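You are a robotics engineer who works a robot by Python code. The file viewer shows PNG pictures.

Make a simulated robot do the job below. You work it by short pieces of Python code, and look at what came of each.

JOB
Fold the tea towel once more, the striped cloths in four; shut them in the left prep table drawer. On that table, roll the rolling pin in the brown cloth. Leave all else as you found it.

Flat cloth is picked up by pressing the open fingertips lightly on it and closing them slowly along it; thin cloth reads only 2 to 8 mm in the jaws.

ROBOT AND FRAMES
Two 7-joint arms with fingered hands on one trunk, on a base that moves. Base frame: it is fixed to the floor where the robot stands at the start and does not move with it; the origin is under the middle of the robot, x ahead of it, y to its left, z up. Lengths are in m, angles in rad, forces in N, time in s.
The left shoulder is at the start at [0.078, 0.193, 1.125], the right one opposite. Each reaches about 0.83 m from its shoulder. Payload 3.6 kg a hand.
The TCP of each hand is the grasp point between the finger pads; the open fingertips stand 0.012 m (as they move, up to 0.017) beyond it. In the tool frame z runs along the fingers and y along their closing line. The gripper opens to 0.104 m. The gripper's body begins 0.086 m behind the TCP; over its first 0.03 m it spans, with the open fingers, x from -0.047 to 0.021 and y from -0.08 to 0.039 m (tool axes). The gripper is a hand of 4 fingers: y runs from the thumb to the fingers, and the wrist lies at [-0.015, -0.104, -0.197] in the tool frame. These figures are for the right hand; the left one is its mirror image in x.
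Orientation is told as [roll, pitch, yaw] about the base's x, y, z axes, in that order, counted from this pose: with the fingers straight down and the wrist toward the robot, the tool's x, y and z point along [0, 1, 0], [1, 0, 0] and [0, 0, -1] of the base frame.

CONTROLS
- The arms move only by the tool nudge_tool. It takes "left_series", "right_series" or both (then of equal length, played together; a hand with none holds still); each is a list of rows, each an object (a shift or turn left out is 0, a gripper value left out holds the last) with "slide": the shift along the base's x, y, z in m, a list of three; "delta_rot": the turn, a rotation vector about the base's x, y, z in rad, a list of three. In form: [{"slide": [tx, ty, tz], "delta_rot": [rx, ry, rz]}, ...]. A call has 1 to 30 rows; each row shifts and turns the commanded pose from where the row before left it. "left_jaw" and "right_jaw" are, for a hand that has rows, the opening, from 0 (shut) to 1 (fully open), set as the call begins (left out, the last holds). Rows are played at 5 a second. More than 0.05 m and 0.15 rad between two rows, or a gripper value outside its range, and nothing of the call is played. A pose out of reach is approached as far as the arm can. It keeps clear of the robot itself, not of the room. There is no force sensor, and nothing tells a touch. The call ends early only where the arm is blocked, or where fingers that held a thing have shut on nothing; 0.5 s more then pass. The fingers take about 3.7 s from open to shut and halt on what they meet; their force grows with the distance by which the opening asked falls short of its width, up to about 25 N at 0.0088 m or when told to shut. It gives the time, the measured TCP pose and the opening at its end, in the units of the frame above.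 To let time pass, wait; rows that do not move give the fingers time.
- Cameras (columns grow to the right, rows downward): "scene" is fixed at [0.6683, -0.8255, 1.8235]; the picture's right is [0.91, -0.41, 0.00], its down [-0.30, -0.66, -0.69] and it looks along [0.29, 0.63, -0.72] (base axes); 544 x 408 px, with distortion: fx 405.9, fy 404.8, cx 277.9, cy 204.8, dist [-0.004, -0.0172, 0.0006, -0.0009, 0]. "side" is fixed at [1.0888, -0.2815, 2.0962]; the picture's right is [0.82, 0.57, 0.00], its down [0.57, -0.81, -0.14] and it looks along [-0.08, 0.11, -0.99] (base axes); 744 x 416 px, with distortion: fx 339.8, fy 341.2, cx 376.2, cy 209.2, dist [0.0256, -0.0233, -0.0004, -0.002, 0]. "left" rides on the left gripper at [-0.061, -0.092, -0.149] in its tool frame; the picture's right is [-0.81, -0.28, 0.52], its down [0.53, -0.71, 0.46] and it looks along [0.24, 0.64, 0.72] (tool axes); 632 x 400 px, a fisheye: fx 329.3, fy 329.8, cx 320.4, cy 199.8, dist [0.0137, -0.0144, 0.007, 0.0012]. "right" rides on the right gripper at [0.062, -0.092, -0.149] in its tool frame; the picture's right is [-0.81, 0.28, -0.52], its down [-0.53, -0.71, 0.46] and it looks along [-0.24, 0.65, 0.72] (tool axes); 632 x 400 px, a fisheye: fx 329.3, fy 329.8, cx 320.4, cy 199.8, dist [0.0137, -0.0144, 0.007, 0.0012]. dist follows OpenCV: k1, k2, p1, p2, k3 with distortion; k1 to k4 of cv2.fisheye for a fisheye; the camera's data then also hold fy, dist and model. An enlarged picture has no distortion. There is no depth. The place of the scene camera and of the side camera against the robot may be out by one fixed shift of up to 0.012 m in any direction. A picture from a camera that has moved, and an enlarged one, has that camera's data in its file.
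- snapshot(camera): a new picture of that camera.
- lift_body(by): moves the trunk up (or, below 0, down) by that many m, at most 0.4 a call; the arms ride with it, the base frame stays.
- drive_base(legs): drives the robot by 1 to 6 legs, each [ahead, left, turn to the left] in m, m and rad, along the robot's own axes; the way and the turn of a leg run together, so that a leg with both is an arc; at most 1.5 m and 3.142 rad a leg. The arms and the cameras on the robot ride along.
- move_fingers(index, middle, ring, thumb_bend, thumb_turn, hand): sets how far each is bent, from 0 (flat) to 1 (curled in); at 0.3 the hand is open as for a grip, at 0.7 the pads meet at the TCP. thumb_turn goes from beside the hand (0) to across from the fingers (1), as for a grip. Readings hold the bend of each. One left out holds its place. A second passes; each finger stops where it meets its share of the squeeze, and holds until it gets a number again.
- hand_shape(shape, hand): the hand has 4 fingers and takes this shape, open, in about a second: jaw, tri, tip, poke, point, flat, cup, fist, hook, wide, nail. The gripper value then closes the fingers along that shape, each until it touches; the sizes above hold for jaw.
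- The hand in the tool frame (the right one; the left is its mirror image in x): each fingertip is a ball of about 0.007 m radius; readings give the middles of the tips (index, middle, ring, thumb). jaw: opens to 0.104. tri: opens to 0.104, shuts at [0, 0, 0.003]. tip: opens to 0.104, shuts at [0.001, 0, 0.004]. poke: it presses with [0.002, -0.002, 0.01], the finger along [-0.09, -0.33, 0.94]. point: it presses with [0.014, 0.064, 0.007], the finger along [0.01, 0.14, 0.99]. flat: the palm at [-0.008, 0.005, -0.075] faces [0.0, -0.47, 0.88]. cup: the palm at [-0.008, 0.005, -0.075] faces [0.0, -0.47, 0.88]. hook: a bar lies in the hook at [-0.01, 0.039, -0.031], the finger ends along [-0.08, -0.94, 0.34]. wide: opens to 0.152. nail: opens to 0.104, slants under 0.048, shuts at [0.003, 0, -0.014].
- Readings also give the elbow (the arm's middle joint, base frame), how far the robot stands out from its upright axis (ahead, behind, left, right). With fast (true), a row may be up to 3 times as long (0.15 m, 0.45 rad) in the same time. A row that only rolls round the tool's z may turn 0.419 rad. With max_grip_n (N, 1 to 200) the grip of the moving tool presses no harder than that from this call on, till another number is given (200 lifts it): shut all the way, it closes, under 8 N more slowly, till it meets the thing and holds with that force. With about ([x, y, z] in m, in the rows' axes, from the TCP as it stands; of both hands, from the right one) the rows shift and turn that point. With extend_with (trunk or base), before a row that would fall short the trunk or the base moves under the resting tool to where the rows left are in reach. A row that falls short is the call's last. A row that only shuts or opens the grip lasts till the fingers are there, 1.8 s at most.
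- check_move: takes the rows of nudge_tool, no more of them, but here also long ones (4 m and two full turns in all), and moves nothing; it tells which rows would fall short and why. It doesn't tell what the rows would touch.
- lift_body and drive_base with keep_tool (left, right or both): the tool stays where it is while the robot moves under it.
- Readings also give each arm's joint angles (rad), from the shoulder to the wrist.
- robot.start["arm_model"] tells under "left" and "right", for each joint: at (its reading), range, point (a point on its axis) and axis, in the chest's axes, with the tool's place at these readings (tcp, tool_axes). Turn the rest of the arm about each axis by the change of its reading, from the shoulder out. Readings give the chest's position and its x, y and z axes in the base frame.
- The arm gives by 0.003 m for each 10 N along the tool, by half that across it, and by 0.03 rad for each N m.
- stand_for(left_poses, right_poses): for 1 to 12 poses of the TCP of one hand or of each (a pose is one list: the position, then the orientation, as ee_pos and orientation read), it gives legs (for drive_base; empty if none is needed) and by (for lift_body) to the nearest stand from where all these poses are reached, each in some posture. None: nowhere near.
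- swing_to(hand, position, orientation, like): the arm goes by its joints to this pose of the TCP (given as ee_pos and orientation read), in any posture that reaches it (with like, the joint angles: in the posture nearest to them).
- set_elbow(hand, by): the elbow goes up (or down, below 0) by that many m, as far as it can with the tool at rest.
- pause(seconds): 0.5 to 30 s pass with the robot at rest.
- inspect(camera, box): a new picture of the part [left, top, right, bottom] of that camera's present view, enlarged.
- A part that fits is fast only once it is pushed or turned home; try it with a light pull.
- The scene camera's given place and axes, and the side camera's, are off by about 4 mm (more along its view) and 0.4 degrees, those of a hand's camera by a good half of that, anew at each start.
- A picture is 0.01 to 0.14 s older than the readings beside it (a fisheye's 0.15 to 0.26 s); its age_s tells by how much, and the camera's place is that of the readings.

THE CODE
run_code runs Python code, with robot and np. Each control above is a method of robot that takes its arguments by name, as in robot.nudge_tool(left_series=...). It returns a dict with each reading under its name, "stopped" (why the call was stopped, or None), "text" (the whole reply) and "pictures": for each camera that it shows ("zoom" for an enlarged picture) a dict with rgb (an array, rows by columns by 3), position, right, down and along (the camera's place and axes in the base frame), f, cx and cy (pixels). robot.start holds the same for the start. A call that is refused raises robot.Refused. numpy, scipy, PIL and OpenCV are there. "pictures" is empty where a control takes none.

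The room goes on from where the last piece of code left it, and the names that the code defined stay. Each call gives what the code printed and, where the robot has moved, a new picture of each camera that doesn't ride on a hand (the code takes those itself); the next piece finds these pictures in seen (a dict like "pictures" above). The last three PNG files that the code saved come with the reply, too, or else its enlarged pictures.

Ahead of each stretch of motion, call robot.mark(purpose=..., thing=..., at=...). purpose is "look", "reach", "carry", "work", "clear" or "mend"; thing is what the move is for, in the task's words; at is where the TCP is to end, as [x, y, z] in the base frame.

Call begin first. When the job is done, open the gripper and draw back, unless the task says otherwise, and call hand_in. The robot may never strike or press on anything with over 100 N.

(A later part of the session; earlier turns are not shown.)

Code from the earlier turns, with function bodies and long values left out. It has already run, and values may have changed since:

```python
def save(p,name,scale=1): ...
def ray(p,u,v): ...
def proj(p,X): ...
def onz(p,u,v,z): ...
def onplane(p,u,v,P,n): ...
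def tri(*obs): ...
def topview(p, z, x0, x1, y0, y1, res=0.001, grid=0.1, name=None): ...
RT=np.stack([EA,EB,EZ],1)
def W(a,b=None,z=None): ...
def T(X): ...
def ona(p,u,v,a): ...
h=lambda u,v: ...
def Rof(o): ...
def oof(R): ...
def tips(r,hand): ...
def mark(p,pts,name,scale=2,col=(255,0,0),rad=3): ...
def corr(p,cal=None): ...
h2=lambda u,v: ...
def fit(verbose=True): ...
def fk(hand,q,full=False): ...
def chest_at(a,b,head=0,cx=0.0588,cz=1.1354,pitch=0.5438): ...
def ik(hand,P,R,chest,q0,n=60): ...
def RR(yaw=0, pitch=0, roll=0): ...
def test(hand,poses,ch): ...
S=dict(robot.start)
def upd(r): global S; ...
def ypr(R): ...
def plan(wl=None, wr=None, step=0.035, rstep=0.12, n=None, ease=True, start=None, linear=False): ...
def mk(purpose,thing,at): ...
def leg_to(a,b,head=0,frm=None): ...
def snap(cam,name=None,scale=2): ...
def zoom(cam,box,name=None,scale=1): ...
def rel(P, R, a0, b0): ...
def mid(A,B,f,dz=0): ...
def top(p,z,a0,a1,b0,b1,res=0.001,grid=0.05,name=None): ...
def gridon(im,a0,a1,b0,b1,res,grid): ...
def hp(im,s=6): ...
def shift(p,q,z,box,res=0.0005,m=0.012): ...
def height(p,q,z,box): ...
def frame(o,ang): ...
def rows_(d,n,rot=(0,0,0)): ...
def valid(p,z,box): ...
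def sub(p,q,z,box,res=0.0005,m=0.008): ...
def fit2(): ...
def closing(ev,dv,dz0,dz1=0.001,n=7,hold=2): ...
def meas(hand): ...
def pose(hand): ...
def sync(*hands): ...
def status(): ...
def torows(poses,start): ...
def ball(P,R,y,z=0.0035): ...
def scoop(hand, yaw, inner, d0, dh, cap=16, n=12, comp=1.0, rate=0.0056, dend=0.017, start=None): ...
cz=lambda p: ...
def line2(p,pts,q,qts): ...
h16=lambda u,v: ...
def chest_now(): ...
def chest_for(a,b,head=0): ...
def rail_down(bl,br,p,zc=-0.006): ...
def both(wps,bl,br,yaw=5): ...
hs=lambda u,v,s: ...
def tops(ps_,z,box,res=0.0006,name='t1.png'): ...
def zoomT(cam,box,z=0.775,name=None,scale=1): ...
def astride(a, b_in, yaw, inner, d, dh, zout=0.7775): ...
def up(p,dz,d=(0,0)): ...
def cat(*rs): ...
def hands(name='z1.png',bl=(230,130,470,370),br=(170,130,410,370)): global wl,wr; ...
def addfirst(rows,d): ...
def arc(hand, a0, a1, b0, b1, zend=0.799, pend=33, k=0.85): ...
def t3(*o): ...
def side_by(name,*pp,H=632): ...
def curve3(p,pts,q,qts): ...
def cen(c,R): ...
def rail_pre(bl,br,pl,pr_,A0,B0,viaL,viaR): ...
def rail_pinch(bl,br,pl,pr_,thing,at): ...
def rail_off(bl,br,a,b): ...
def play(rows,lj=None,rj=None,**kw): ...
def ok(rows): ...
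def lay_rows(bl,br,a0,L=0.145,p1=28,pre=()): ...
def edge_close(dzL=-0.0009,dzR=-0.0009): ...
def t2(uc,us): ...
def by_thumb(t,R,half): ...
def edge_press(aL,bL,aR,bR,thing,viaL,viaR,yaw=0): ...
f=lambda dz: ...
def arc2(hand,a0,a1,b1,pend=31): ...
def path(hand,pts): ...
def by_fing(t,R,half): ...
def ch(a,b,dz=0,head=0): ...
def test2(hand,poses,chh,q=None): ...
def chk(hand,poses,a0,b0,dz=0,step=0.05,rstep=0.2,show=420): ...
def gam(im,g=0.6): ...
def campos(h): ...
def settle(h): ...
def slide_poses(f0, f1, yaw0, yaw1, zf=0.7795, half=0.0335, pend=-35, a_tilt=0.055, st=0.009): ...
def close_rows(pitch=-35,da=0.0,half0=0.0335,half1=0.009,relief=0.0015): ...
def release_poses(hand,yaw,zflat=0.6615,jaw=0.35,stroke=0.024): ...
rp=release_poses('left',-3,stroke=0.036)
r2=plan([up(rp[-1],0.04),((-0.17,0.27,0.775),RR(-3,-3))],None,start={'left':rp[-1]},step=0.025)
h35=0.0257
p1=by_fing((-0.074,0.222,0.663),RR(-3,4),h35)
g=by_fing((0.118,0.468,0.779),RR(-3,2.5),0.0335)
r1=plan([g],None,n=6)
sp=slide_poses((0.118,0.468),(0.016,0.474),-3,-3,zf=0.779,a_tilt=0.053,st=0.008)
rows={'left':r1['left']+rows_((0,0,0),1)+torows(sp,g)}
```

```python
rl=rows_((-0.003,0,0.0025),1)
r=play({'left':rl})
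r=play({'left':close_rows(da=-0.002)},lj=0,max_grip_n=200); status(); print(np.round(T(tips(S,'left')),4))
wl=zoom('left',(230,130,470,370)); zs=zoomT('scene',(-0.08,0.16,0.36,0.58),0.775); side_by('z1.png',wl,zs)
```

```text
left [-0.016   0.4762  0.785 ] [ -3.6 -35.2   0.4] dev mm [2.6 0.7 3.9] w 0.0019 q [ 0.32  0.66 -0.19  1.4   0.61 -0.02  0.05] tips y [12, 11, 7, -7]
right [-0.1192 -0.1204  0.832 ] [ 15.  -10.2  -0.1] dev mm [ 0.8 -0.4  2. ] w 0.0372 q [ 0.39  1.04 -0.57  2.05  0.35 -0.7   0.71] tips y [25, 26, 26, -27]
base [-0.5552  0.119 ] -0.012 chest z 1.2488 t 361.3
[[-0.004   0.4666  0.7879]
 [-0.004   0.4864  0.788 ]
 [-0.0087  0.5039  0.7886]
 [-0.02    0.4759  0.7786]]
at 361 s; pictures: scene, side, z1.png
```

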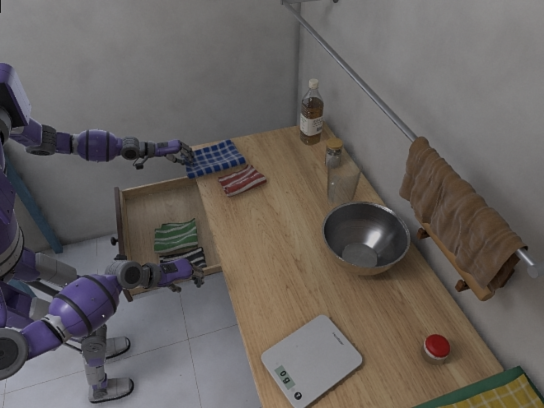

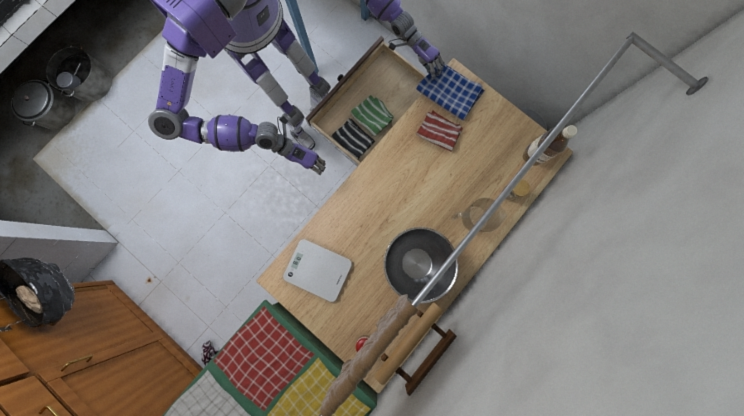

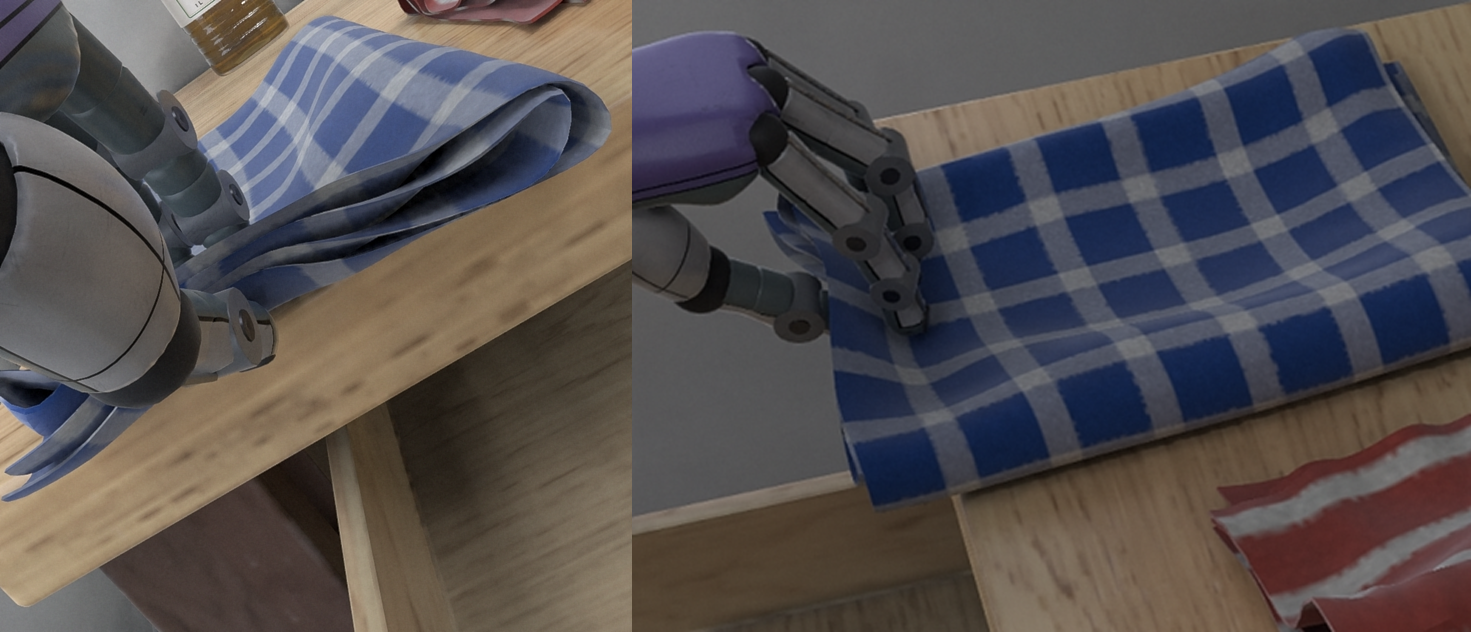

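```python
mk('carry','tea towel',(-0.21,0.40,0.675))
wL=[((-0.022,0.476,0.81),RR(-3.5,-34)),((-0.035,0.475,0.87),RR(-4,-28)),((-0.06,0.468,0.93),RR(-5,-22)),((-0.09,0.445,0.962),RR(-7,-17)),((-0.075,0.405,0.945),RR(-8,-15)),((-0.052,0.398,0.91),RR(-8,-14))]
rows=plan(wL,None,step=0.02)
if ok(rows):
    r=play(rows); status()
    wl=zoom('left',(220,110,510,400)); zs=zoomT('scene',(-0.2,0.08,0.22,0.62),0.77); side_by('z1.png',wl,zs); wr=zoom('right',(40,0,240,200),'z2.png')
```

```text
left [-0.0508  0.3982  0.9108] [ -8.3 -13.9   0.3] dev mm [1.2 0.2 0.8] w 0.0019 q [ 0.41  0.8  -0.14  2.02  0.56 -0.98  0.34] tips y [11, 10, 5, -6]
right [-0.1191 -0.1201  0.8319] [ 15.  -10.2  -0.1] dev mm [ 0.9 -0.1  1.9] w 0.0372 q [ 0.39  1.04 -0.57  2.05  0.35 -0.7   0.71] tips y [25, 26, 26, -27]
base [-0.5553  0.119 ] -0.012 chest z 1.2487 t 365.7
at 366 s; pictures: scene, side, z1.png, z2.png
```

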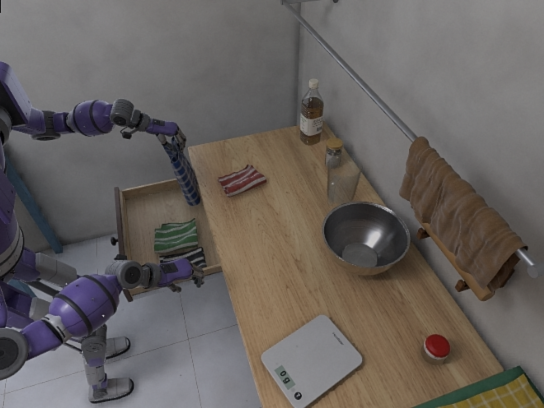

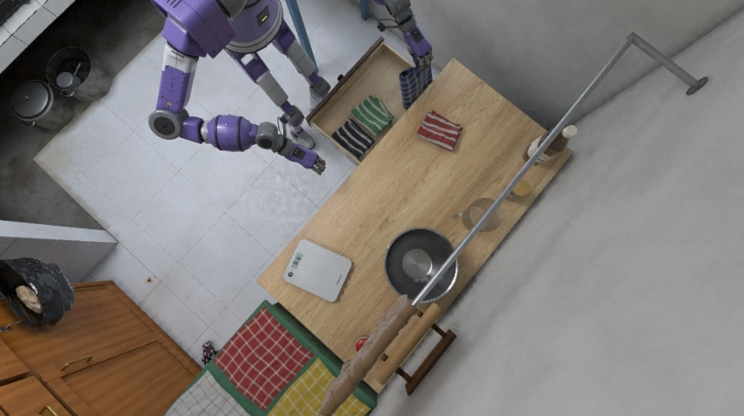

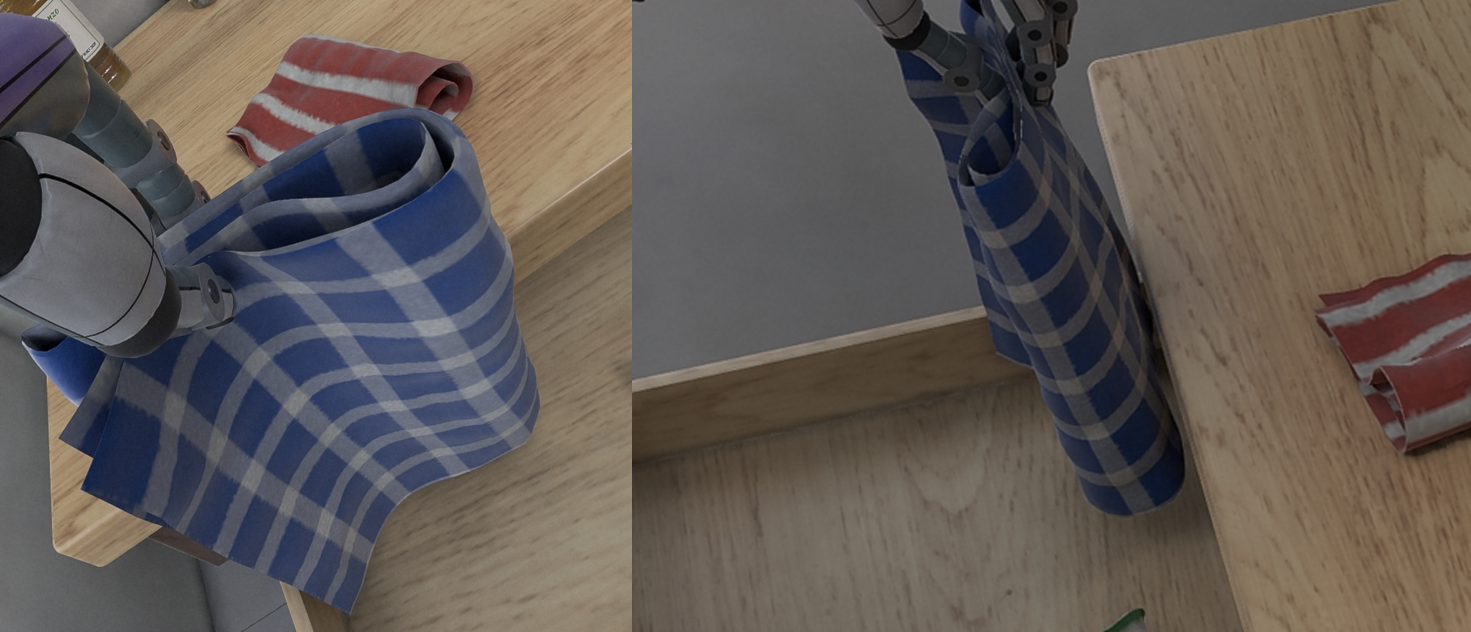

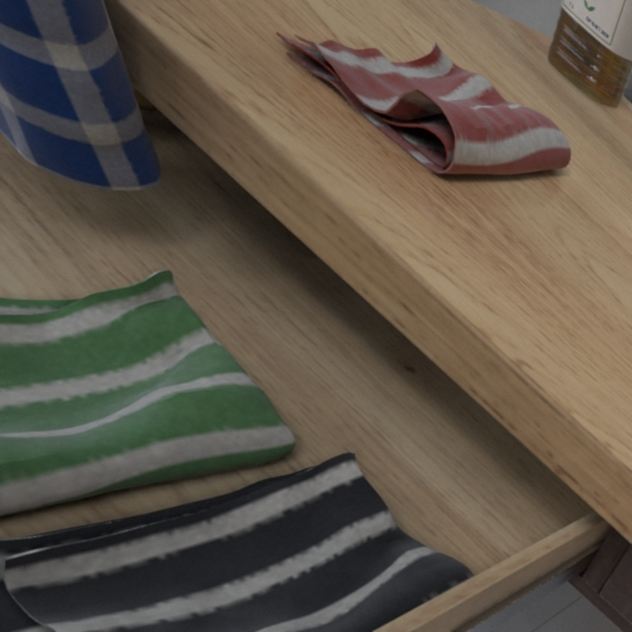

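```python
k=410/632
X,e=tri((wl,350,613),(zs,(997-632)*k,353*k)); print(T(X),e)
zd=zoomT('side',(-0.12,0.02,0.28,0.52),0.72); save(zd,'z1.png',2)
print(T(onz(wl,530,440,0.705)))
```

```text
[-0.0821  0.4714  0.6901] [0.0043, 0.0043]
[-0.0621  0.3462  0.705 ]
at 368 s; pictures: z1.png
```

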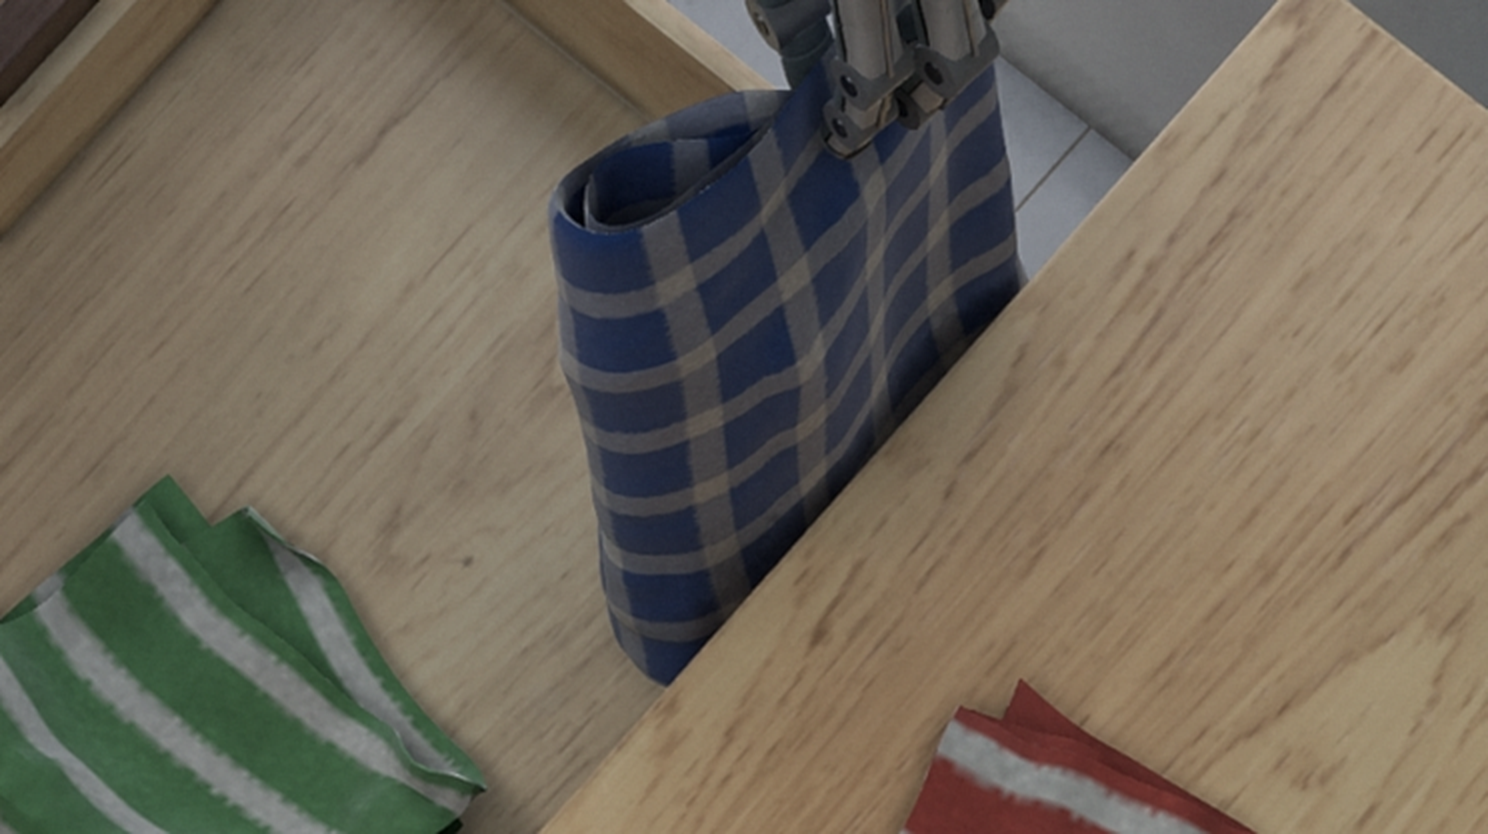

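```python
wL=[((a_,b_,z_),RR(-8,p)) for a_,b_,z_,p in [(-0.047,0.386,0.885,-22),(-0.07,0.386,0.86,-29),(-0.107,0.388,0.835,-33),(-0.142,0.39,0.79,-32),(-0.172,0.393,0.74,-27),(-0.197,0.395,0.696,-20),(-0.21,0.396,0.674,-15)]]
rows=plan(wL,None,step=0.017)
if ok(rows):
    r=play(rows); status()
    wl=zoom('left',(220,110,510,400)); zs=zoomT('scene',(-0.28,0.02,0.26,0.5),0.66); zd=zoomT('side',(-0.28,0.02,0.26,0.5),0.66); side_by('z1.png',wl,zs)
    tops([zs,zd],0.657,(-0.3,0.03,0.25,0.52),0.0005,'t1.png')
```

```text
left [-0.2084  0.3964  0.6749] [ -8.3 -14.8   0.2] dev mm [1.6 0.4 0.9] w 0.0019 q [-0.12  0.54 -0.14  1.68  0.21 -0.22  0.26] tips y [12, 9, 5, -6]
right [-0.1192 -0.1202  0.8317] [ 15.  -10.2  -0.1] dev mm [ 0.8 -0.2  1.7] w 0.0372 q [ 0.39  1.04 -0.57  2.05  0.35 -0.7   0.71] tips y [25, 26, 26, -27]
base [-0.5553  0.119 ] -0.012 chest z 1.2487 t 372.5
at 373 s; pictures: scene, side, z1.png, t1.png
```

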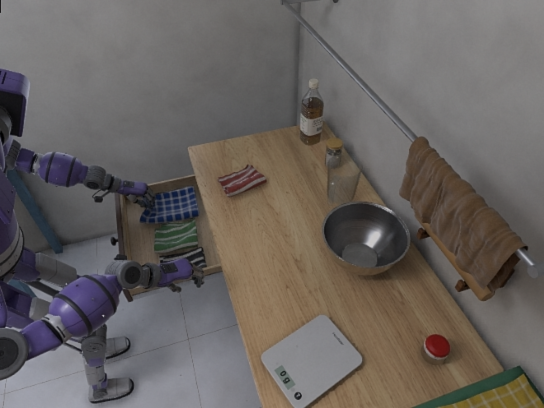

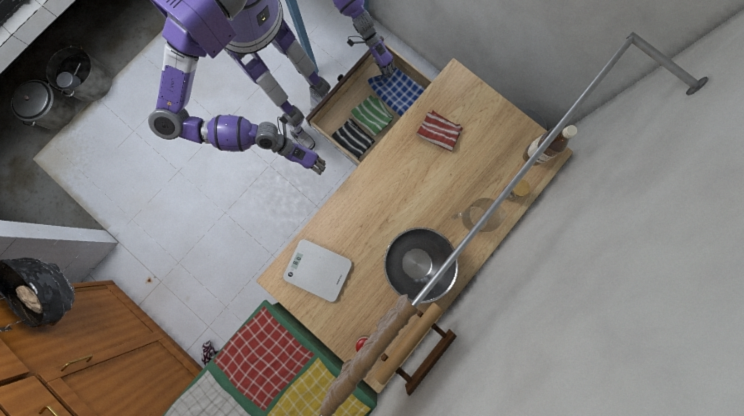

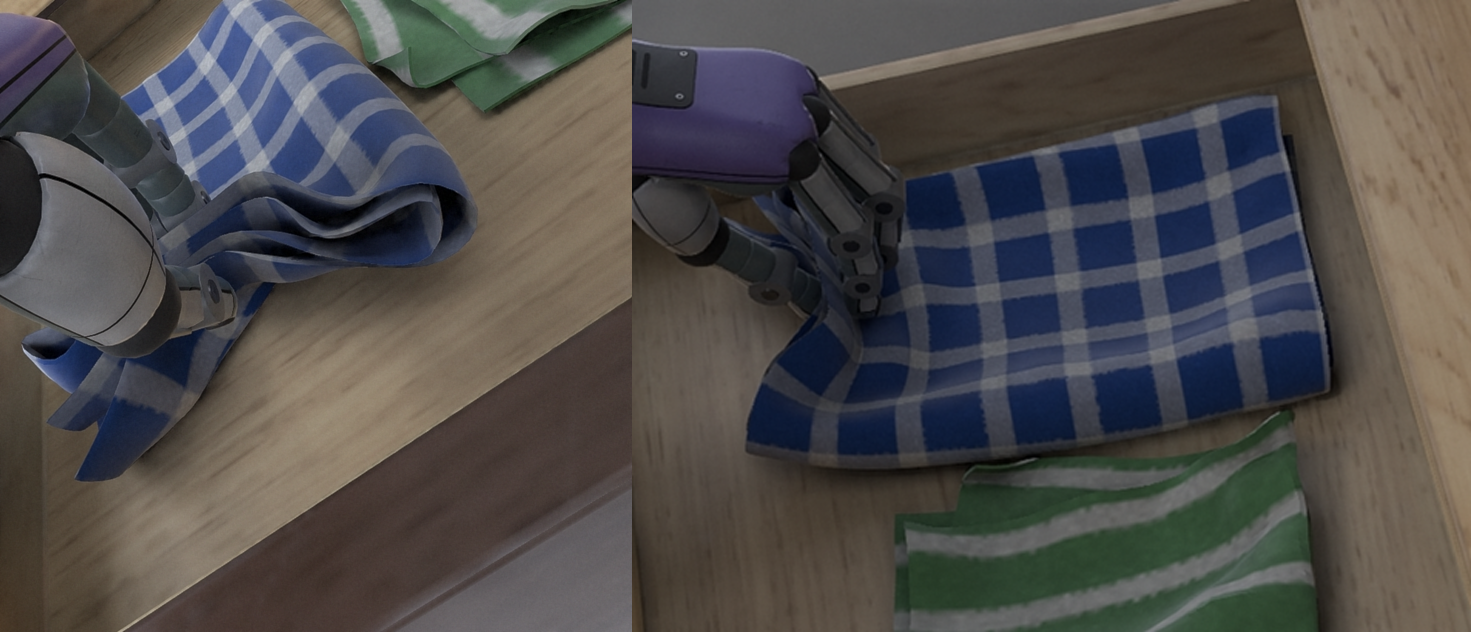

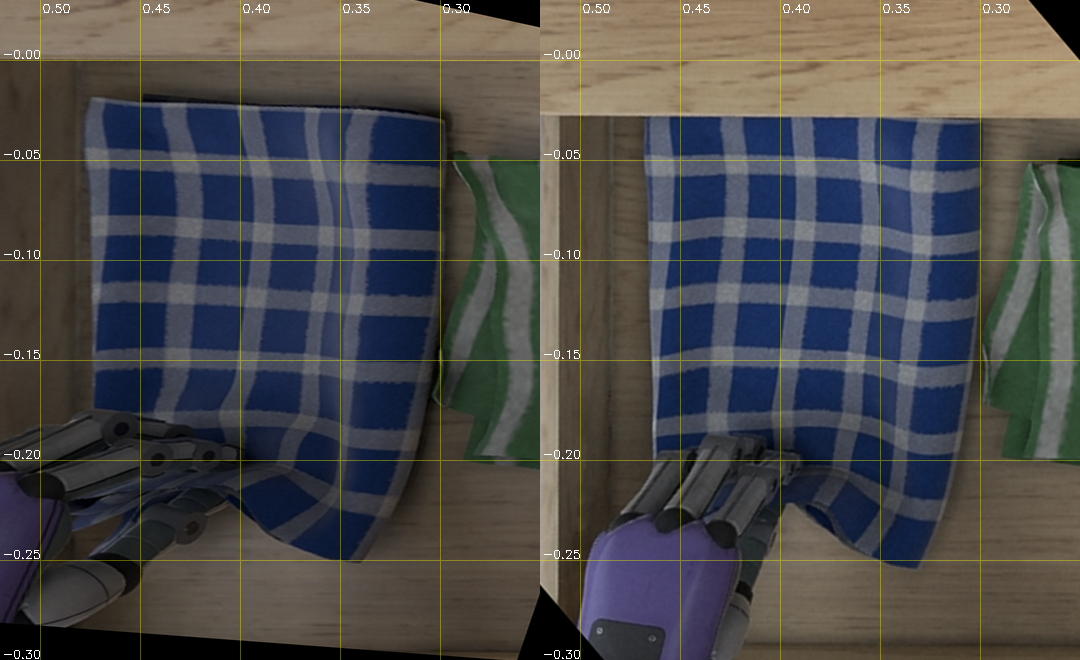

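```python
rp=release_poses('left',-8,zflat=0.663,jaw=0.25,stroke=0.028)
rp=rp[:6]+[by_fing(P+RT.T@R@np.array([0,0.0205,0.004]),RR(-8,p),0.0205) for (P,R),p in zip(rp[6:],(2,4,6,7,7))]
print(rp[-1][0])
g=by_fing((0.124,0.318,0.7795),RR(10,2.5),0.0335)
r2=plan([up(rp[-1],0.035),((-0.20,0.385,0.76),RR(-5,5)),((-0.07,0.34,0.83),RR(4,2)),up(g,0.06)],None,start={'left':rp[-1]},step=0.033)
r1={'left':torows(rp,pose('left'))+r2['left'][:4]}; r3={'left':r2['left'][4:]}
if ok(cat(r1,r3)):
    mk('clear','tea towel',(-0.20,0.385,0.76))
    r=play(r1,lj=0.25)
    if not r['stopped']:
        mk('reach','red striped cloth',g[0]); r=play(r3,lj=0.5)
    status()
    wl=zoom('left',(230,130,500,400)); zs=zoomT('scene',(-0.28,0.02,0.26,0.5),0.66); zd=zoomT('side',(-0.28,0.02,0.26,0.5),0.66); side_by('z1.png',wl,zs)
    tops([zs,zd],0.657,(-0.3,0.03,0.25,0.52),0.0005,'t1.png')
```

```text
[-0.2464  0.4011  0.6695]
left [0.0928 0.312  0.8461] [9.7 2.4 0.3] dev mm [ 1.6 -0.2  1.1] w 0.0499 q [ 1.05  0.23 -0.39  1.15  0.16 -1.2   0.45] tips y [32, 33, 33, -34]
right [-0.1191 -0.1202  0.8317] [ 15.  -10.2  -0.1] dev mm [ 0.9 -0.2  1.7] w 0.0372 q [ 0.39  1.04 -0.57  2.05  0.35 -0.7   0.71] tips y [25, 26, 26, -27]
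base [-0.5553  0.119 ] -0.012 chest z 1.2487 t 378.7
at 379 s; pictures: scene, side, z1.png, t1.png
```

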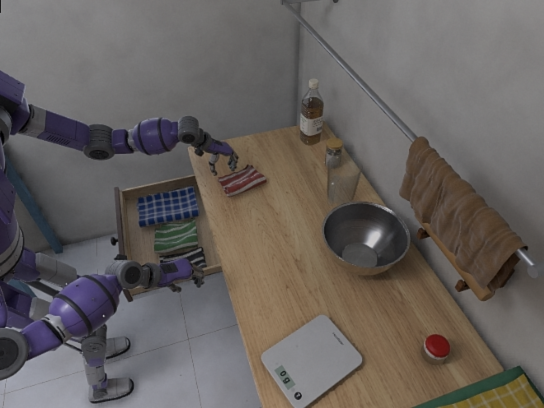

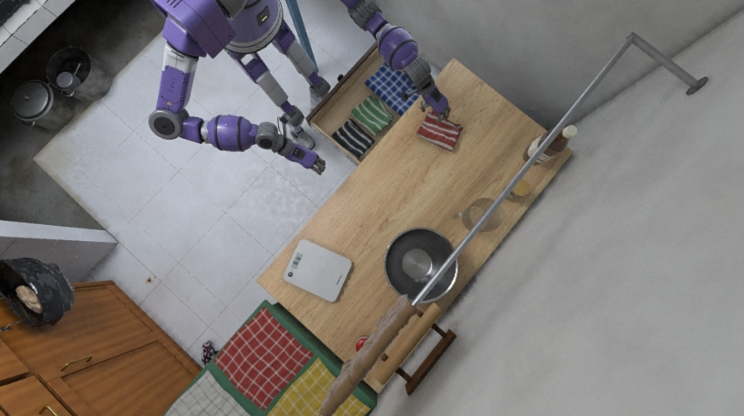

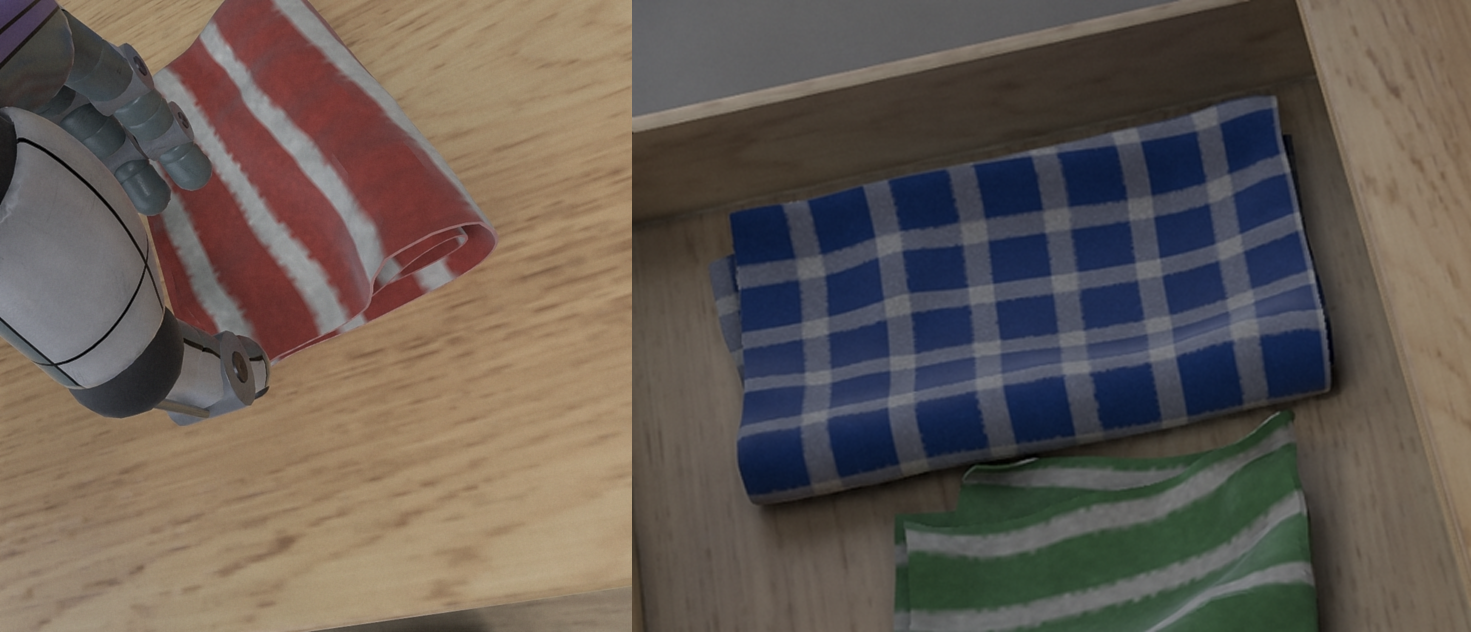

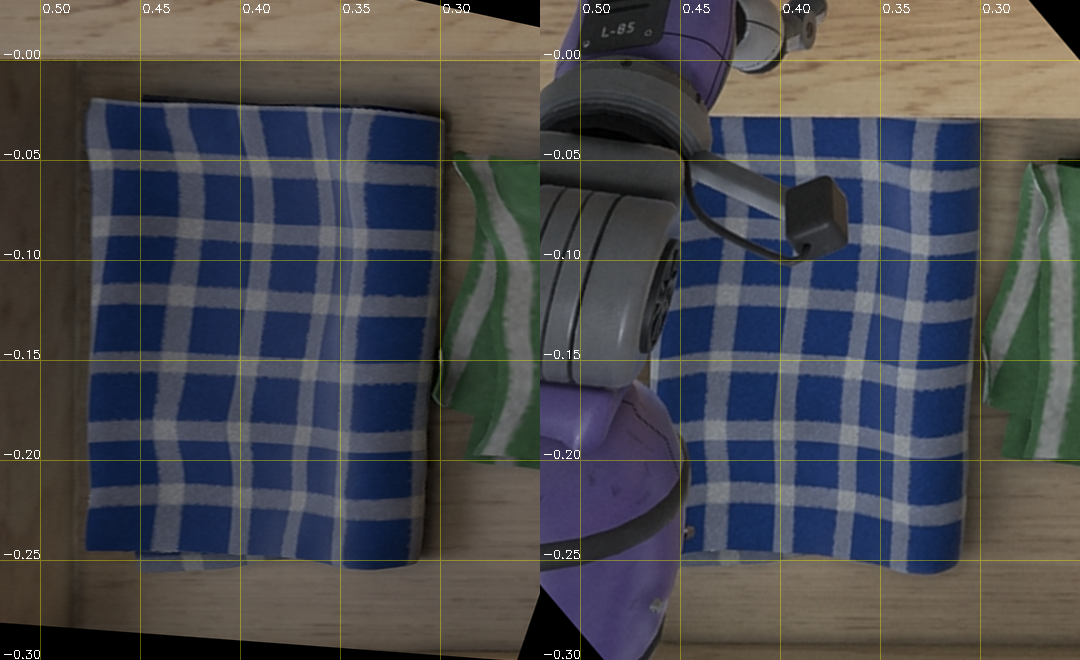

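```python
g=by_fing((0.124,0.318,0.7793),RR(10,2.5),0.0335)
r1=plan([g],None,n=6)
sp=slide_poses((0.124,0.318),(0.014,0.33),10,3,zf=0.7793,a_tilt=0.052,st=0.009)
rows={'left':r1['left']+rows_((0,0,0),1)+torows(sp,g)}
if ok(rows):
    mk('reach','red striped cloth',sp[-1][0])
    r=play(rows); status()
    wl=zoom('left',(230,130,470,370)); zs=zoomT('scene',(-0.08,0.18,0.22,0.42),0.775); zd=zoomT('side',(-0.08,0.18,0.22,0.42),0.775); side_by('z1.png',wl,zs)
    tops([zs,zd],0.776,(-0.08,0.18,0.22,0.42),0.0004,'t1.png'); print(np.round(T(tips(S,'left')),4))
```

```text
left [-0.0146  0.3283  0.7651] [  3.  -35.1  -0.1] dev mm [ 1.1 -0.2  1.7] w 0.0518 q [ 0.29  0.17 -0.12  1.53 -0.54 -0.24  0.74] tips y [32, 33, 33, -34]
right [-0.1192 -0.1203  0.8319] [ 15.  -10.2  -0.1] dev mm [ 0.8 -0.3  1.9] w 0.0372 q [ 0.39  1.04 -0.57  2.05  0.35 -0.7   0.71] tips y [25, 26, 26, -27]
base [-0.5553  0.119 ] -0.012 chest z 1.2485 t 383.9
[[ 0.0136  0.3239  0.781 ]
 [ 0.0139  0.341   0.7809]
 [ 0.0108  0.3578  0.7843]
 [-0.0409  0.3271  0.7431]]
at 384 s; pictures: scene, side, z1.png, t1.png
```

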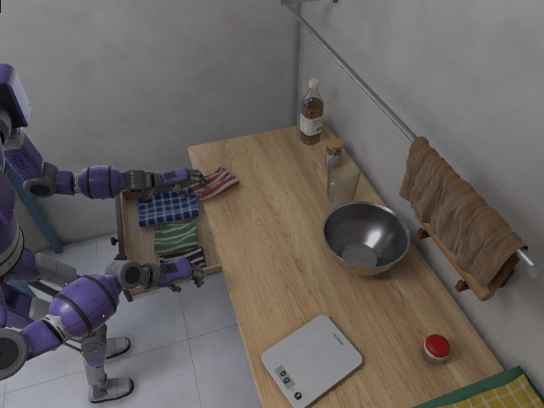

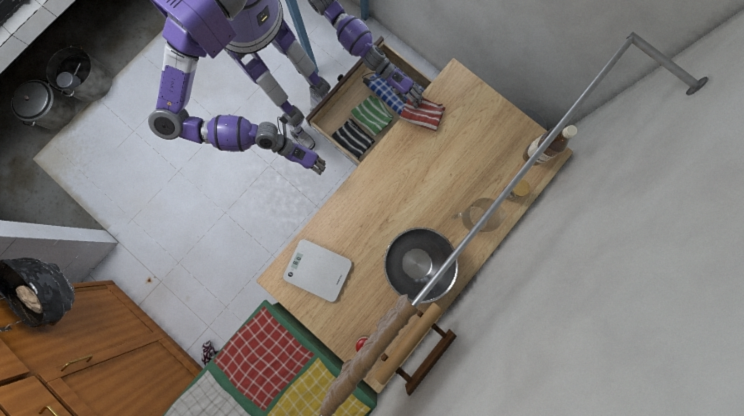

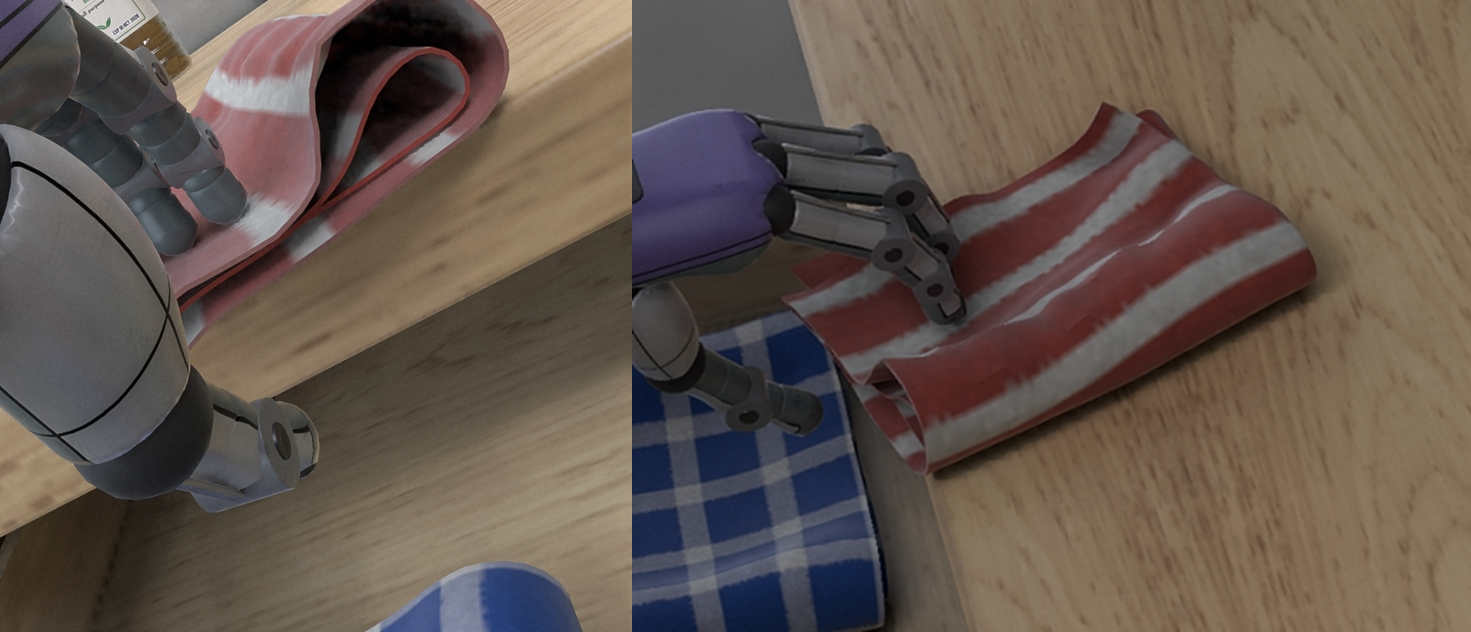

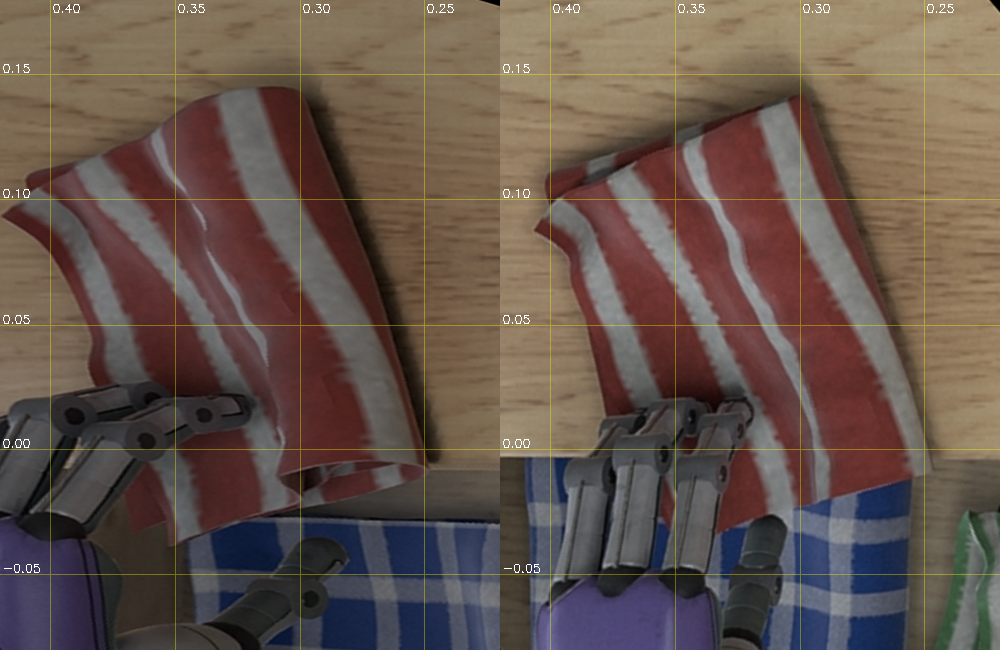

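```python
r=play({'left':close_rows(da=-0.001)},lj=0,max_grip_n=200); status(); print(np.round(T(tips(S,'left')),4))
wl=zoom('left',(230,130,470,370)); zs=zoomT('scene',(-0.08,0.16,0.22,0.42),0.775); side_by('z1.png',wl,zs)
```

```text
left [-0.0146  0.328   0.782 ] [  3.  -35.2   0. ] dev mm [ 2.1 -0.5  3.1] w 0.0 q [ 0.29  0.2  -0.14  1.6  -0.5  -0.31  0.73] tips y [6, 6, 0, -10]
right [-0.1193 -0.1202  0.8318] [ 15.  -10.2  -0.1] dev mm [ 0.7 -0.2  1.8] w 0.0372 q [ 0.39  1.04 -0.57  2.05  0.35 -0.7   0.71] tips y [25, 26, 26, -27]
base [-0.5553  0.119 ] -0.012 chest z 1.2485 t 386.6
[[-0.0065  0.3226  0.7813]
 [-0.0074  0.3401  0.7812]
 [-0.016   0.3548  0.7819]
 [-0.0206  0.3273  0.7739]]
at 387 s; pictures: scene, side, z1.png
```

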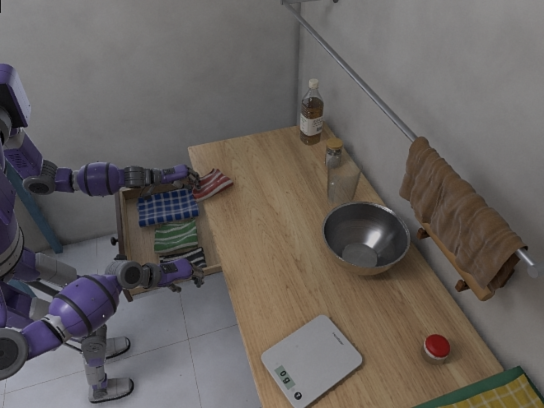

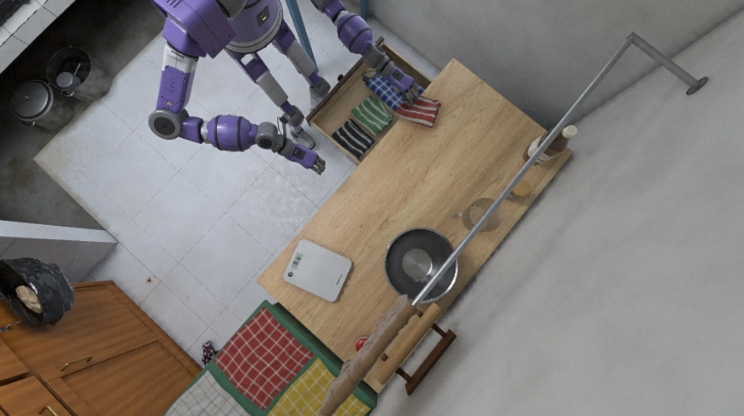

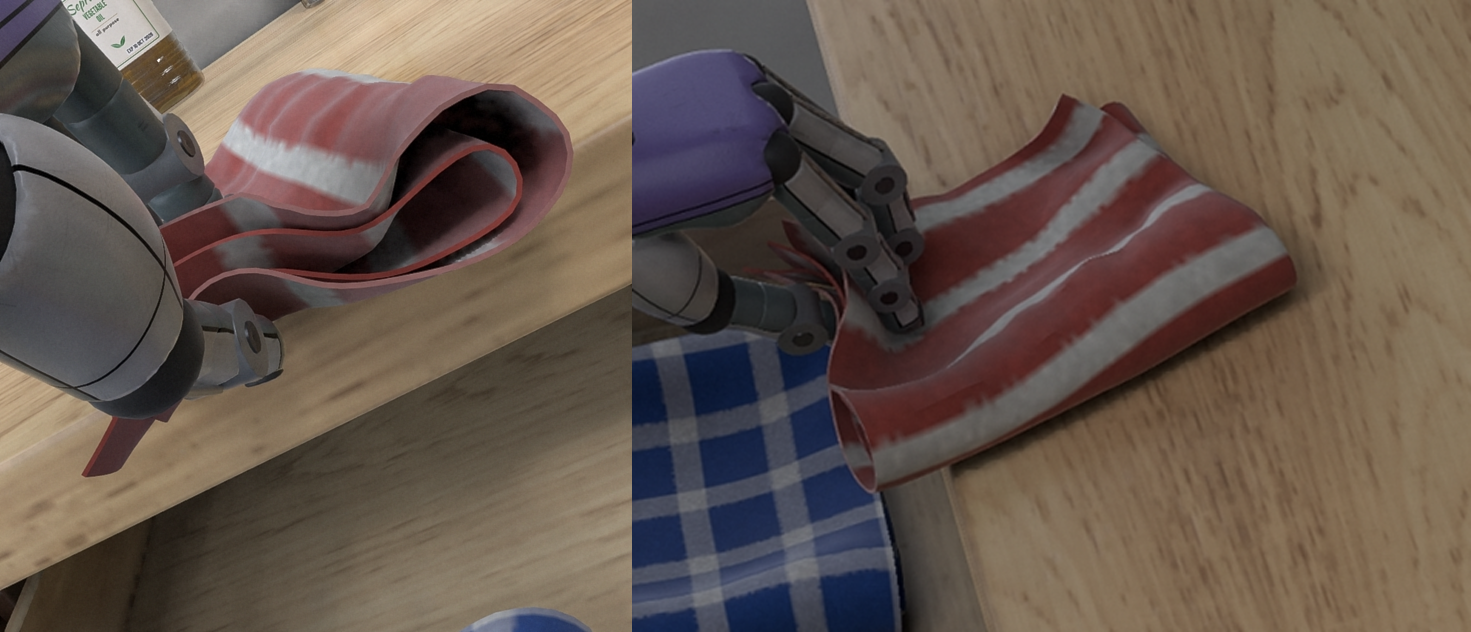

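```python
mk('carry','red striped cloth',(-0.17,0.422,0.682))
wL=[((-0.02,0.329,0.805),RR(3,-33)),((-0.04,0.338,0.85),RR(0,-26)),((-0.075,0.37,0.87),RR(-5,-19)),((-0.07,0.412,0.85),RR(-9,-16)),((-0.062,0.418,0.825),RR(-10,-18))]
rows=plan(wL,None,step=0.018)
if ok(rows):
    r=play(rows); status()
    wl=zoom('left',(220,110,510,400)); zs=zoomT('scene',(-0.2,0.08,0.28,0.56),0.75); side_by('z1.png',wl,zs); zd=zoomT('side',(-0.15,0.02,0.3,0.52),0.74); save(zd,'z2.png',1)
```

```text
left [-0.0607  0.4187  0.8266] [-10.2 -17.9   0.3] dev mm [1.3 0.7 1.6] w 0.0 q [ 0.31  0.9  -0.32  1.82  0.44 -0.52  0.46] tips y [6, 7, 0, -9]
right [-0.1192 -0.1201  0.8318] [ 15.  -10.2  -0.1] dev mm [ 0.8 -0.1  1.8] w 0.0372 q [ 0.39  1.04 -0.57  2.06  0.35 -0.7   0.71] tips y [25, 26, 26, -27]
base [-0.5553  0.119 ] -0.012 chest z 1.2482 t 389.9
at 390 s; pictures: scene, side, z1.png, z2.png
```

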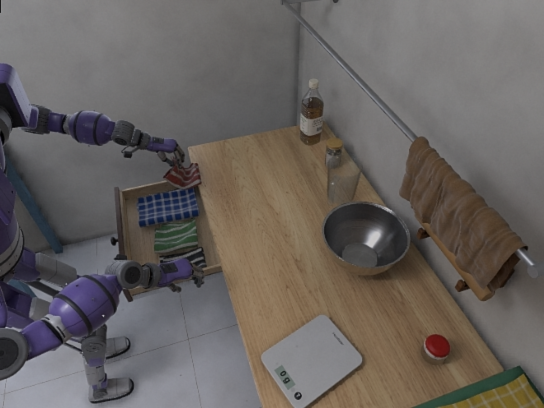

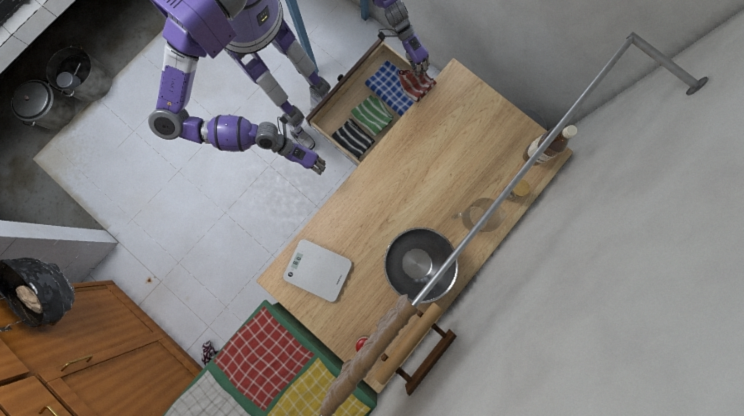

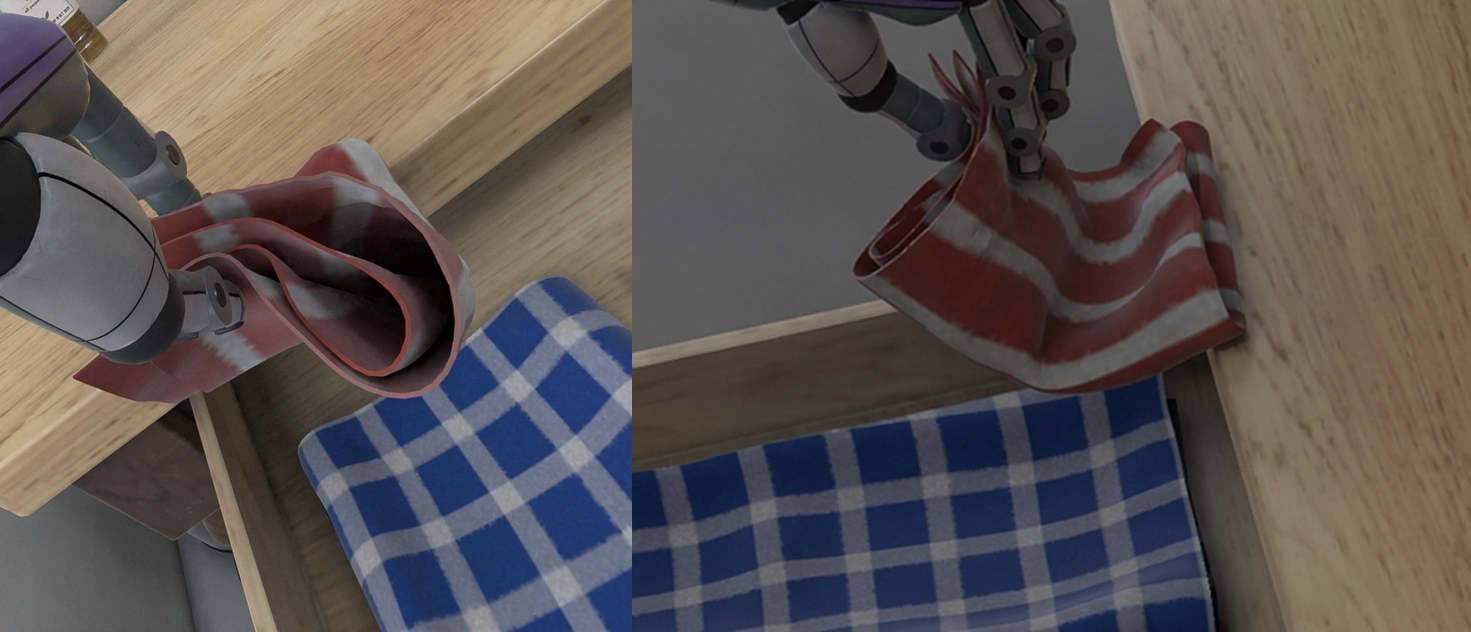

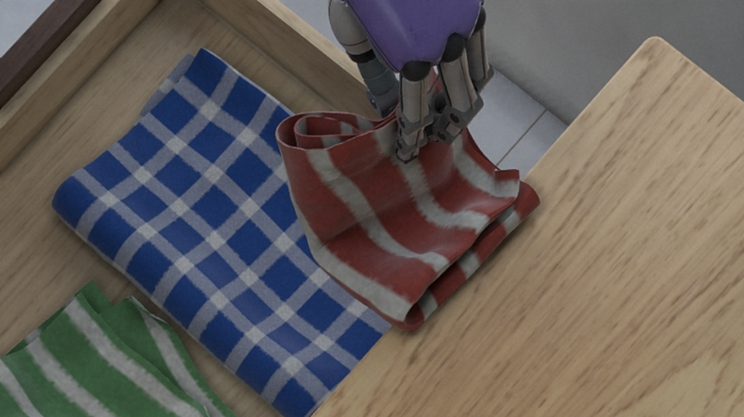

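```python
rows=plan([((-0.09,0.418,0.836),RR(-10,-18)),((-0.115,0.418,0.835),RR(-10,-20))],None,step=0.012)
r=play(rows); status()
wl=zoom('left',(220,110,510,400)); zs=zoomT('scene',(-0.2,0.08,0.28,0.56),0.75); side_by('z1.png',wl,zs); zd=zoomT('side',(-0.2,0.02,0.3,0.52),0.74); save(zd,'z2.png',1)
```

```text
left [-0.1134  0.4181  0.8367] [-10. -20.  -0.] dev mm [1.6 0.1 1.7] w 0.0 q [ 0.02  0.92 -0.12  2.    0.33 -0.48  0.55] tips y [6, 7, 0, -9]
right [-0.1191 -0.1202  0.8318] [ 15.  -10.2  -0.1] dev mm [ 0.9 -0.2  1.8] w 0.0372 q [ 0.39  1.04 -0.57  2.05  0.35 -0.7   0.71] tips y [25, 26, 26, -27]
base [-0.5553  0.119 ] -0.012 chest z 1.2482 t 391.9
at 392 s; pictures: scene, side, z1.png, z2.png
```

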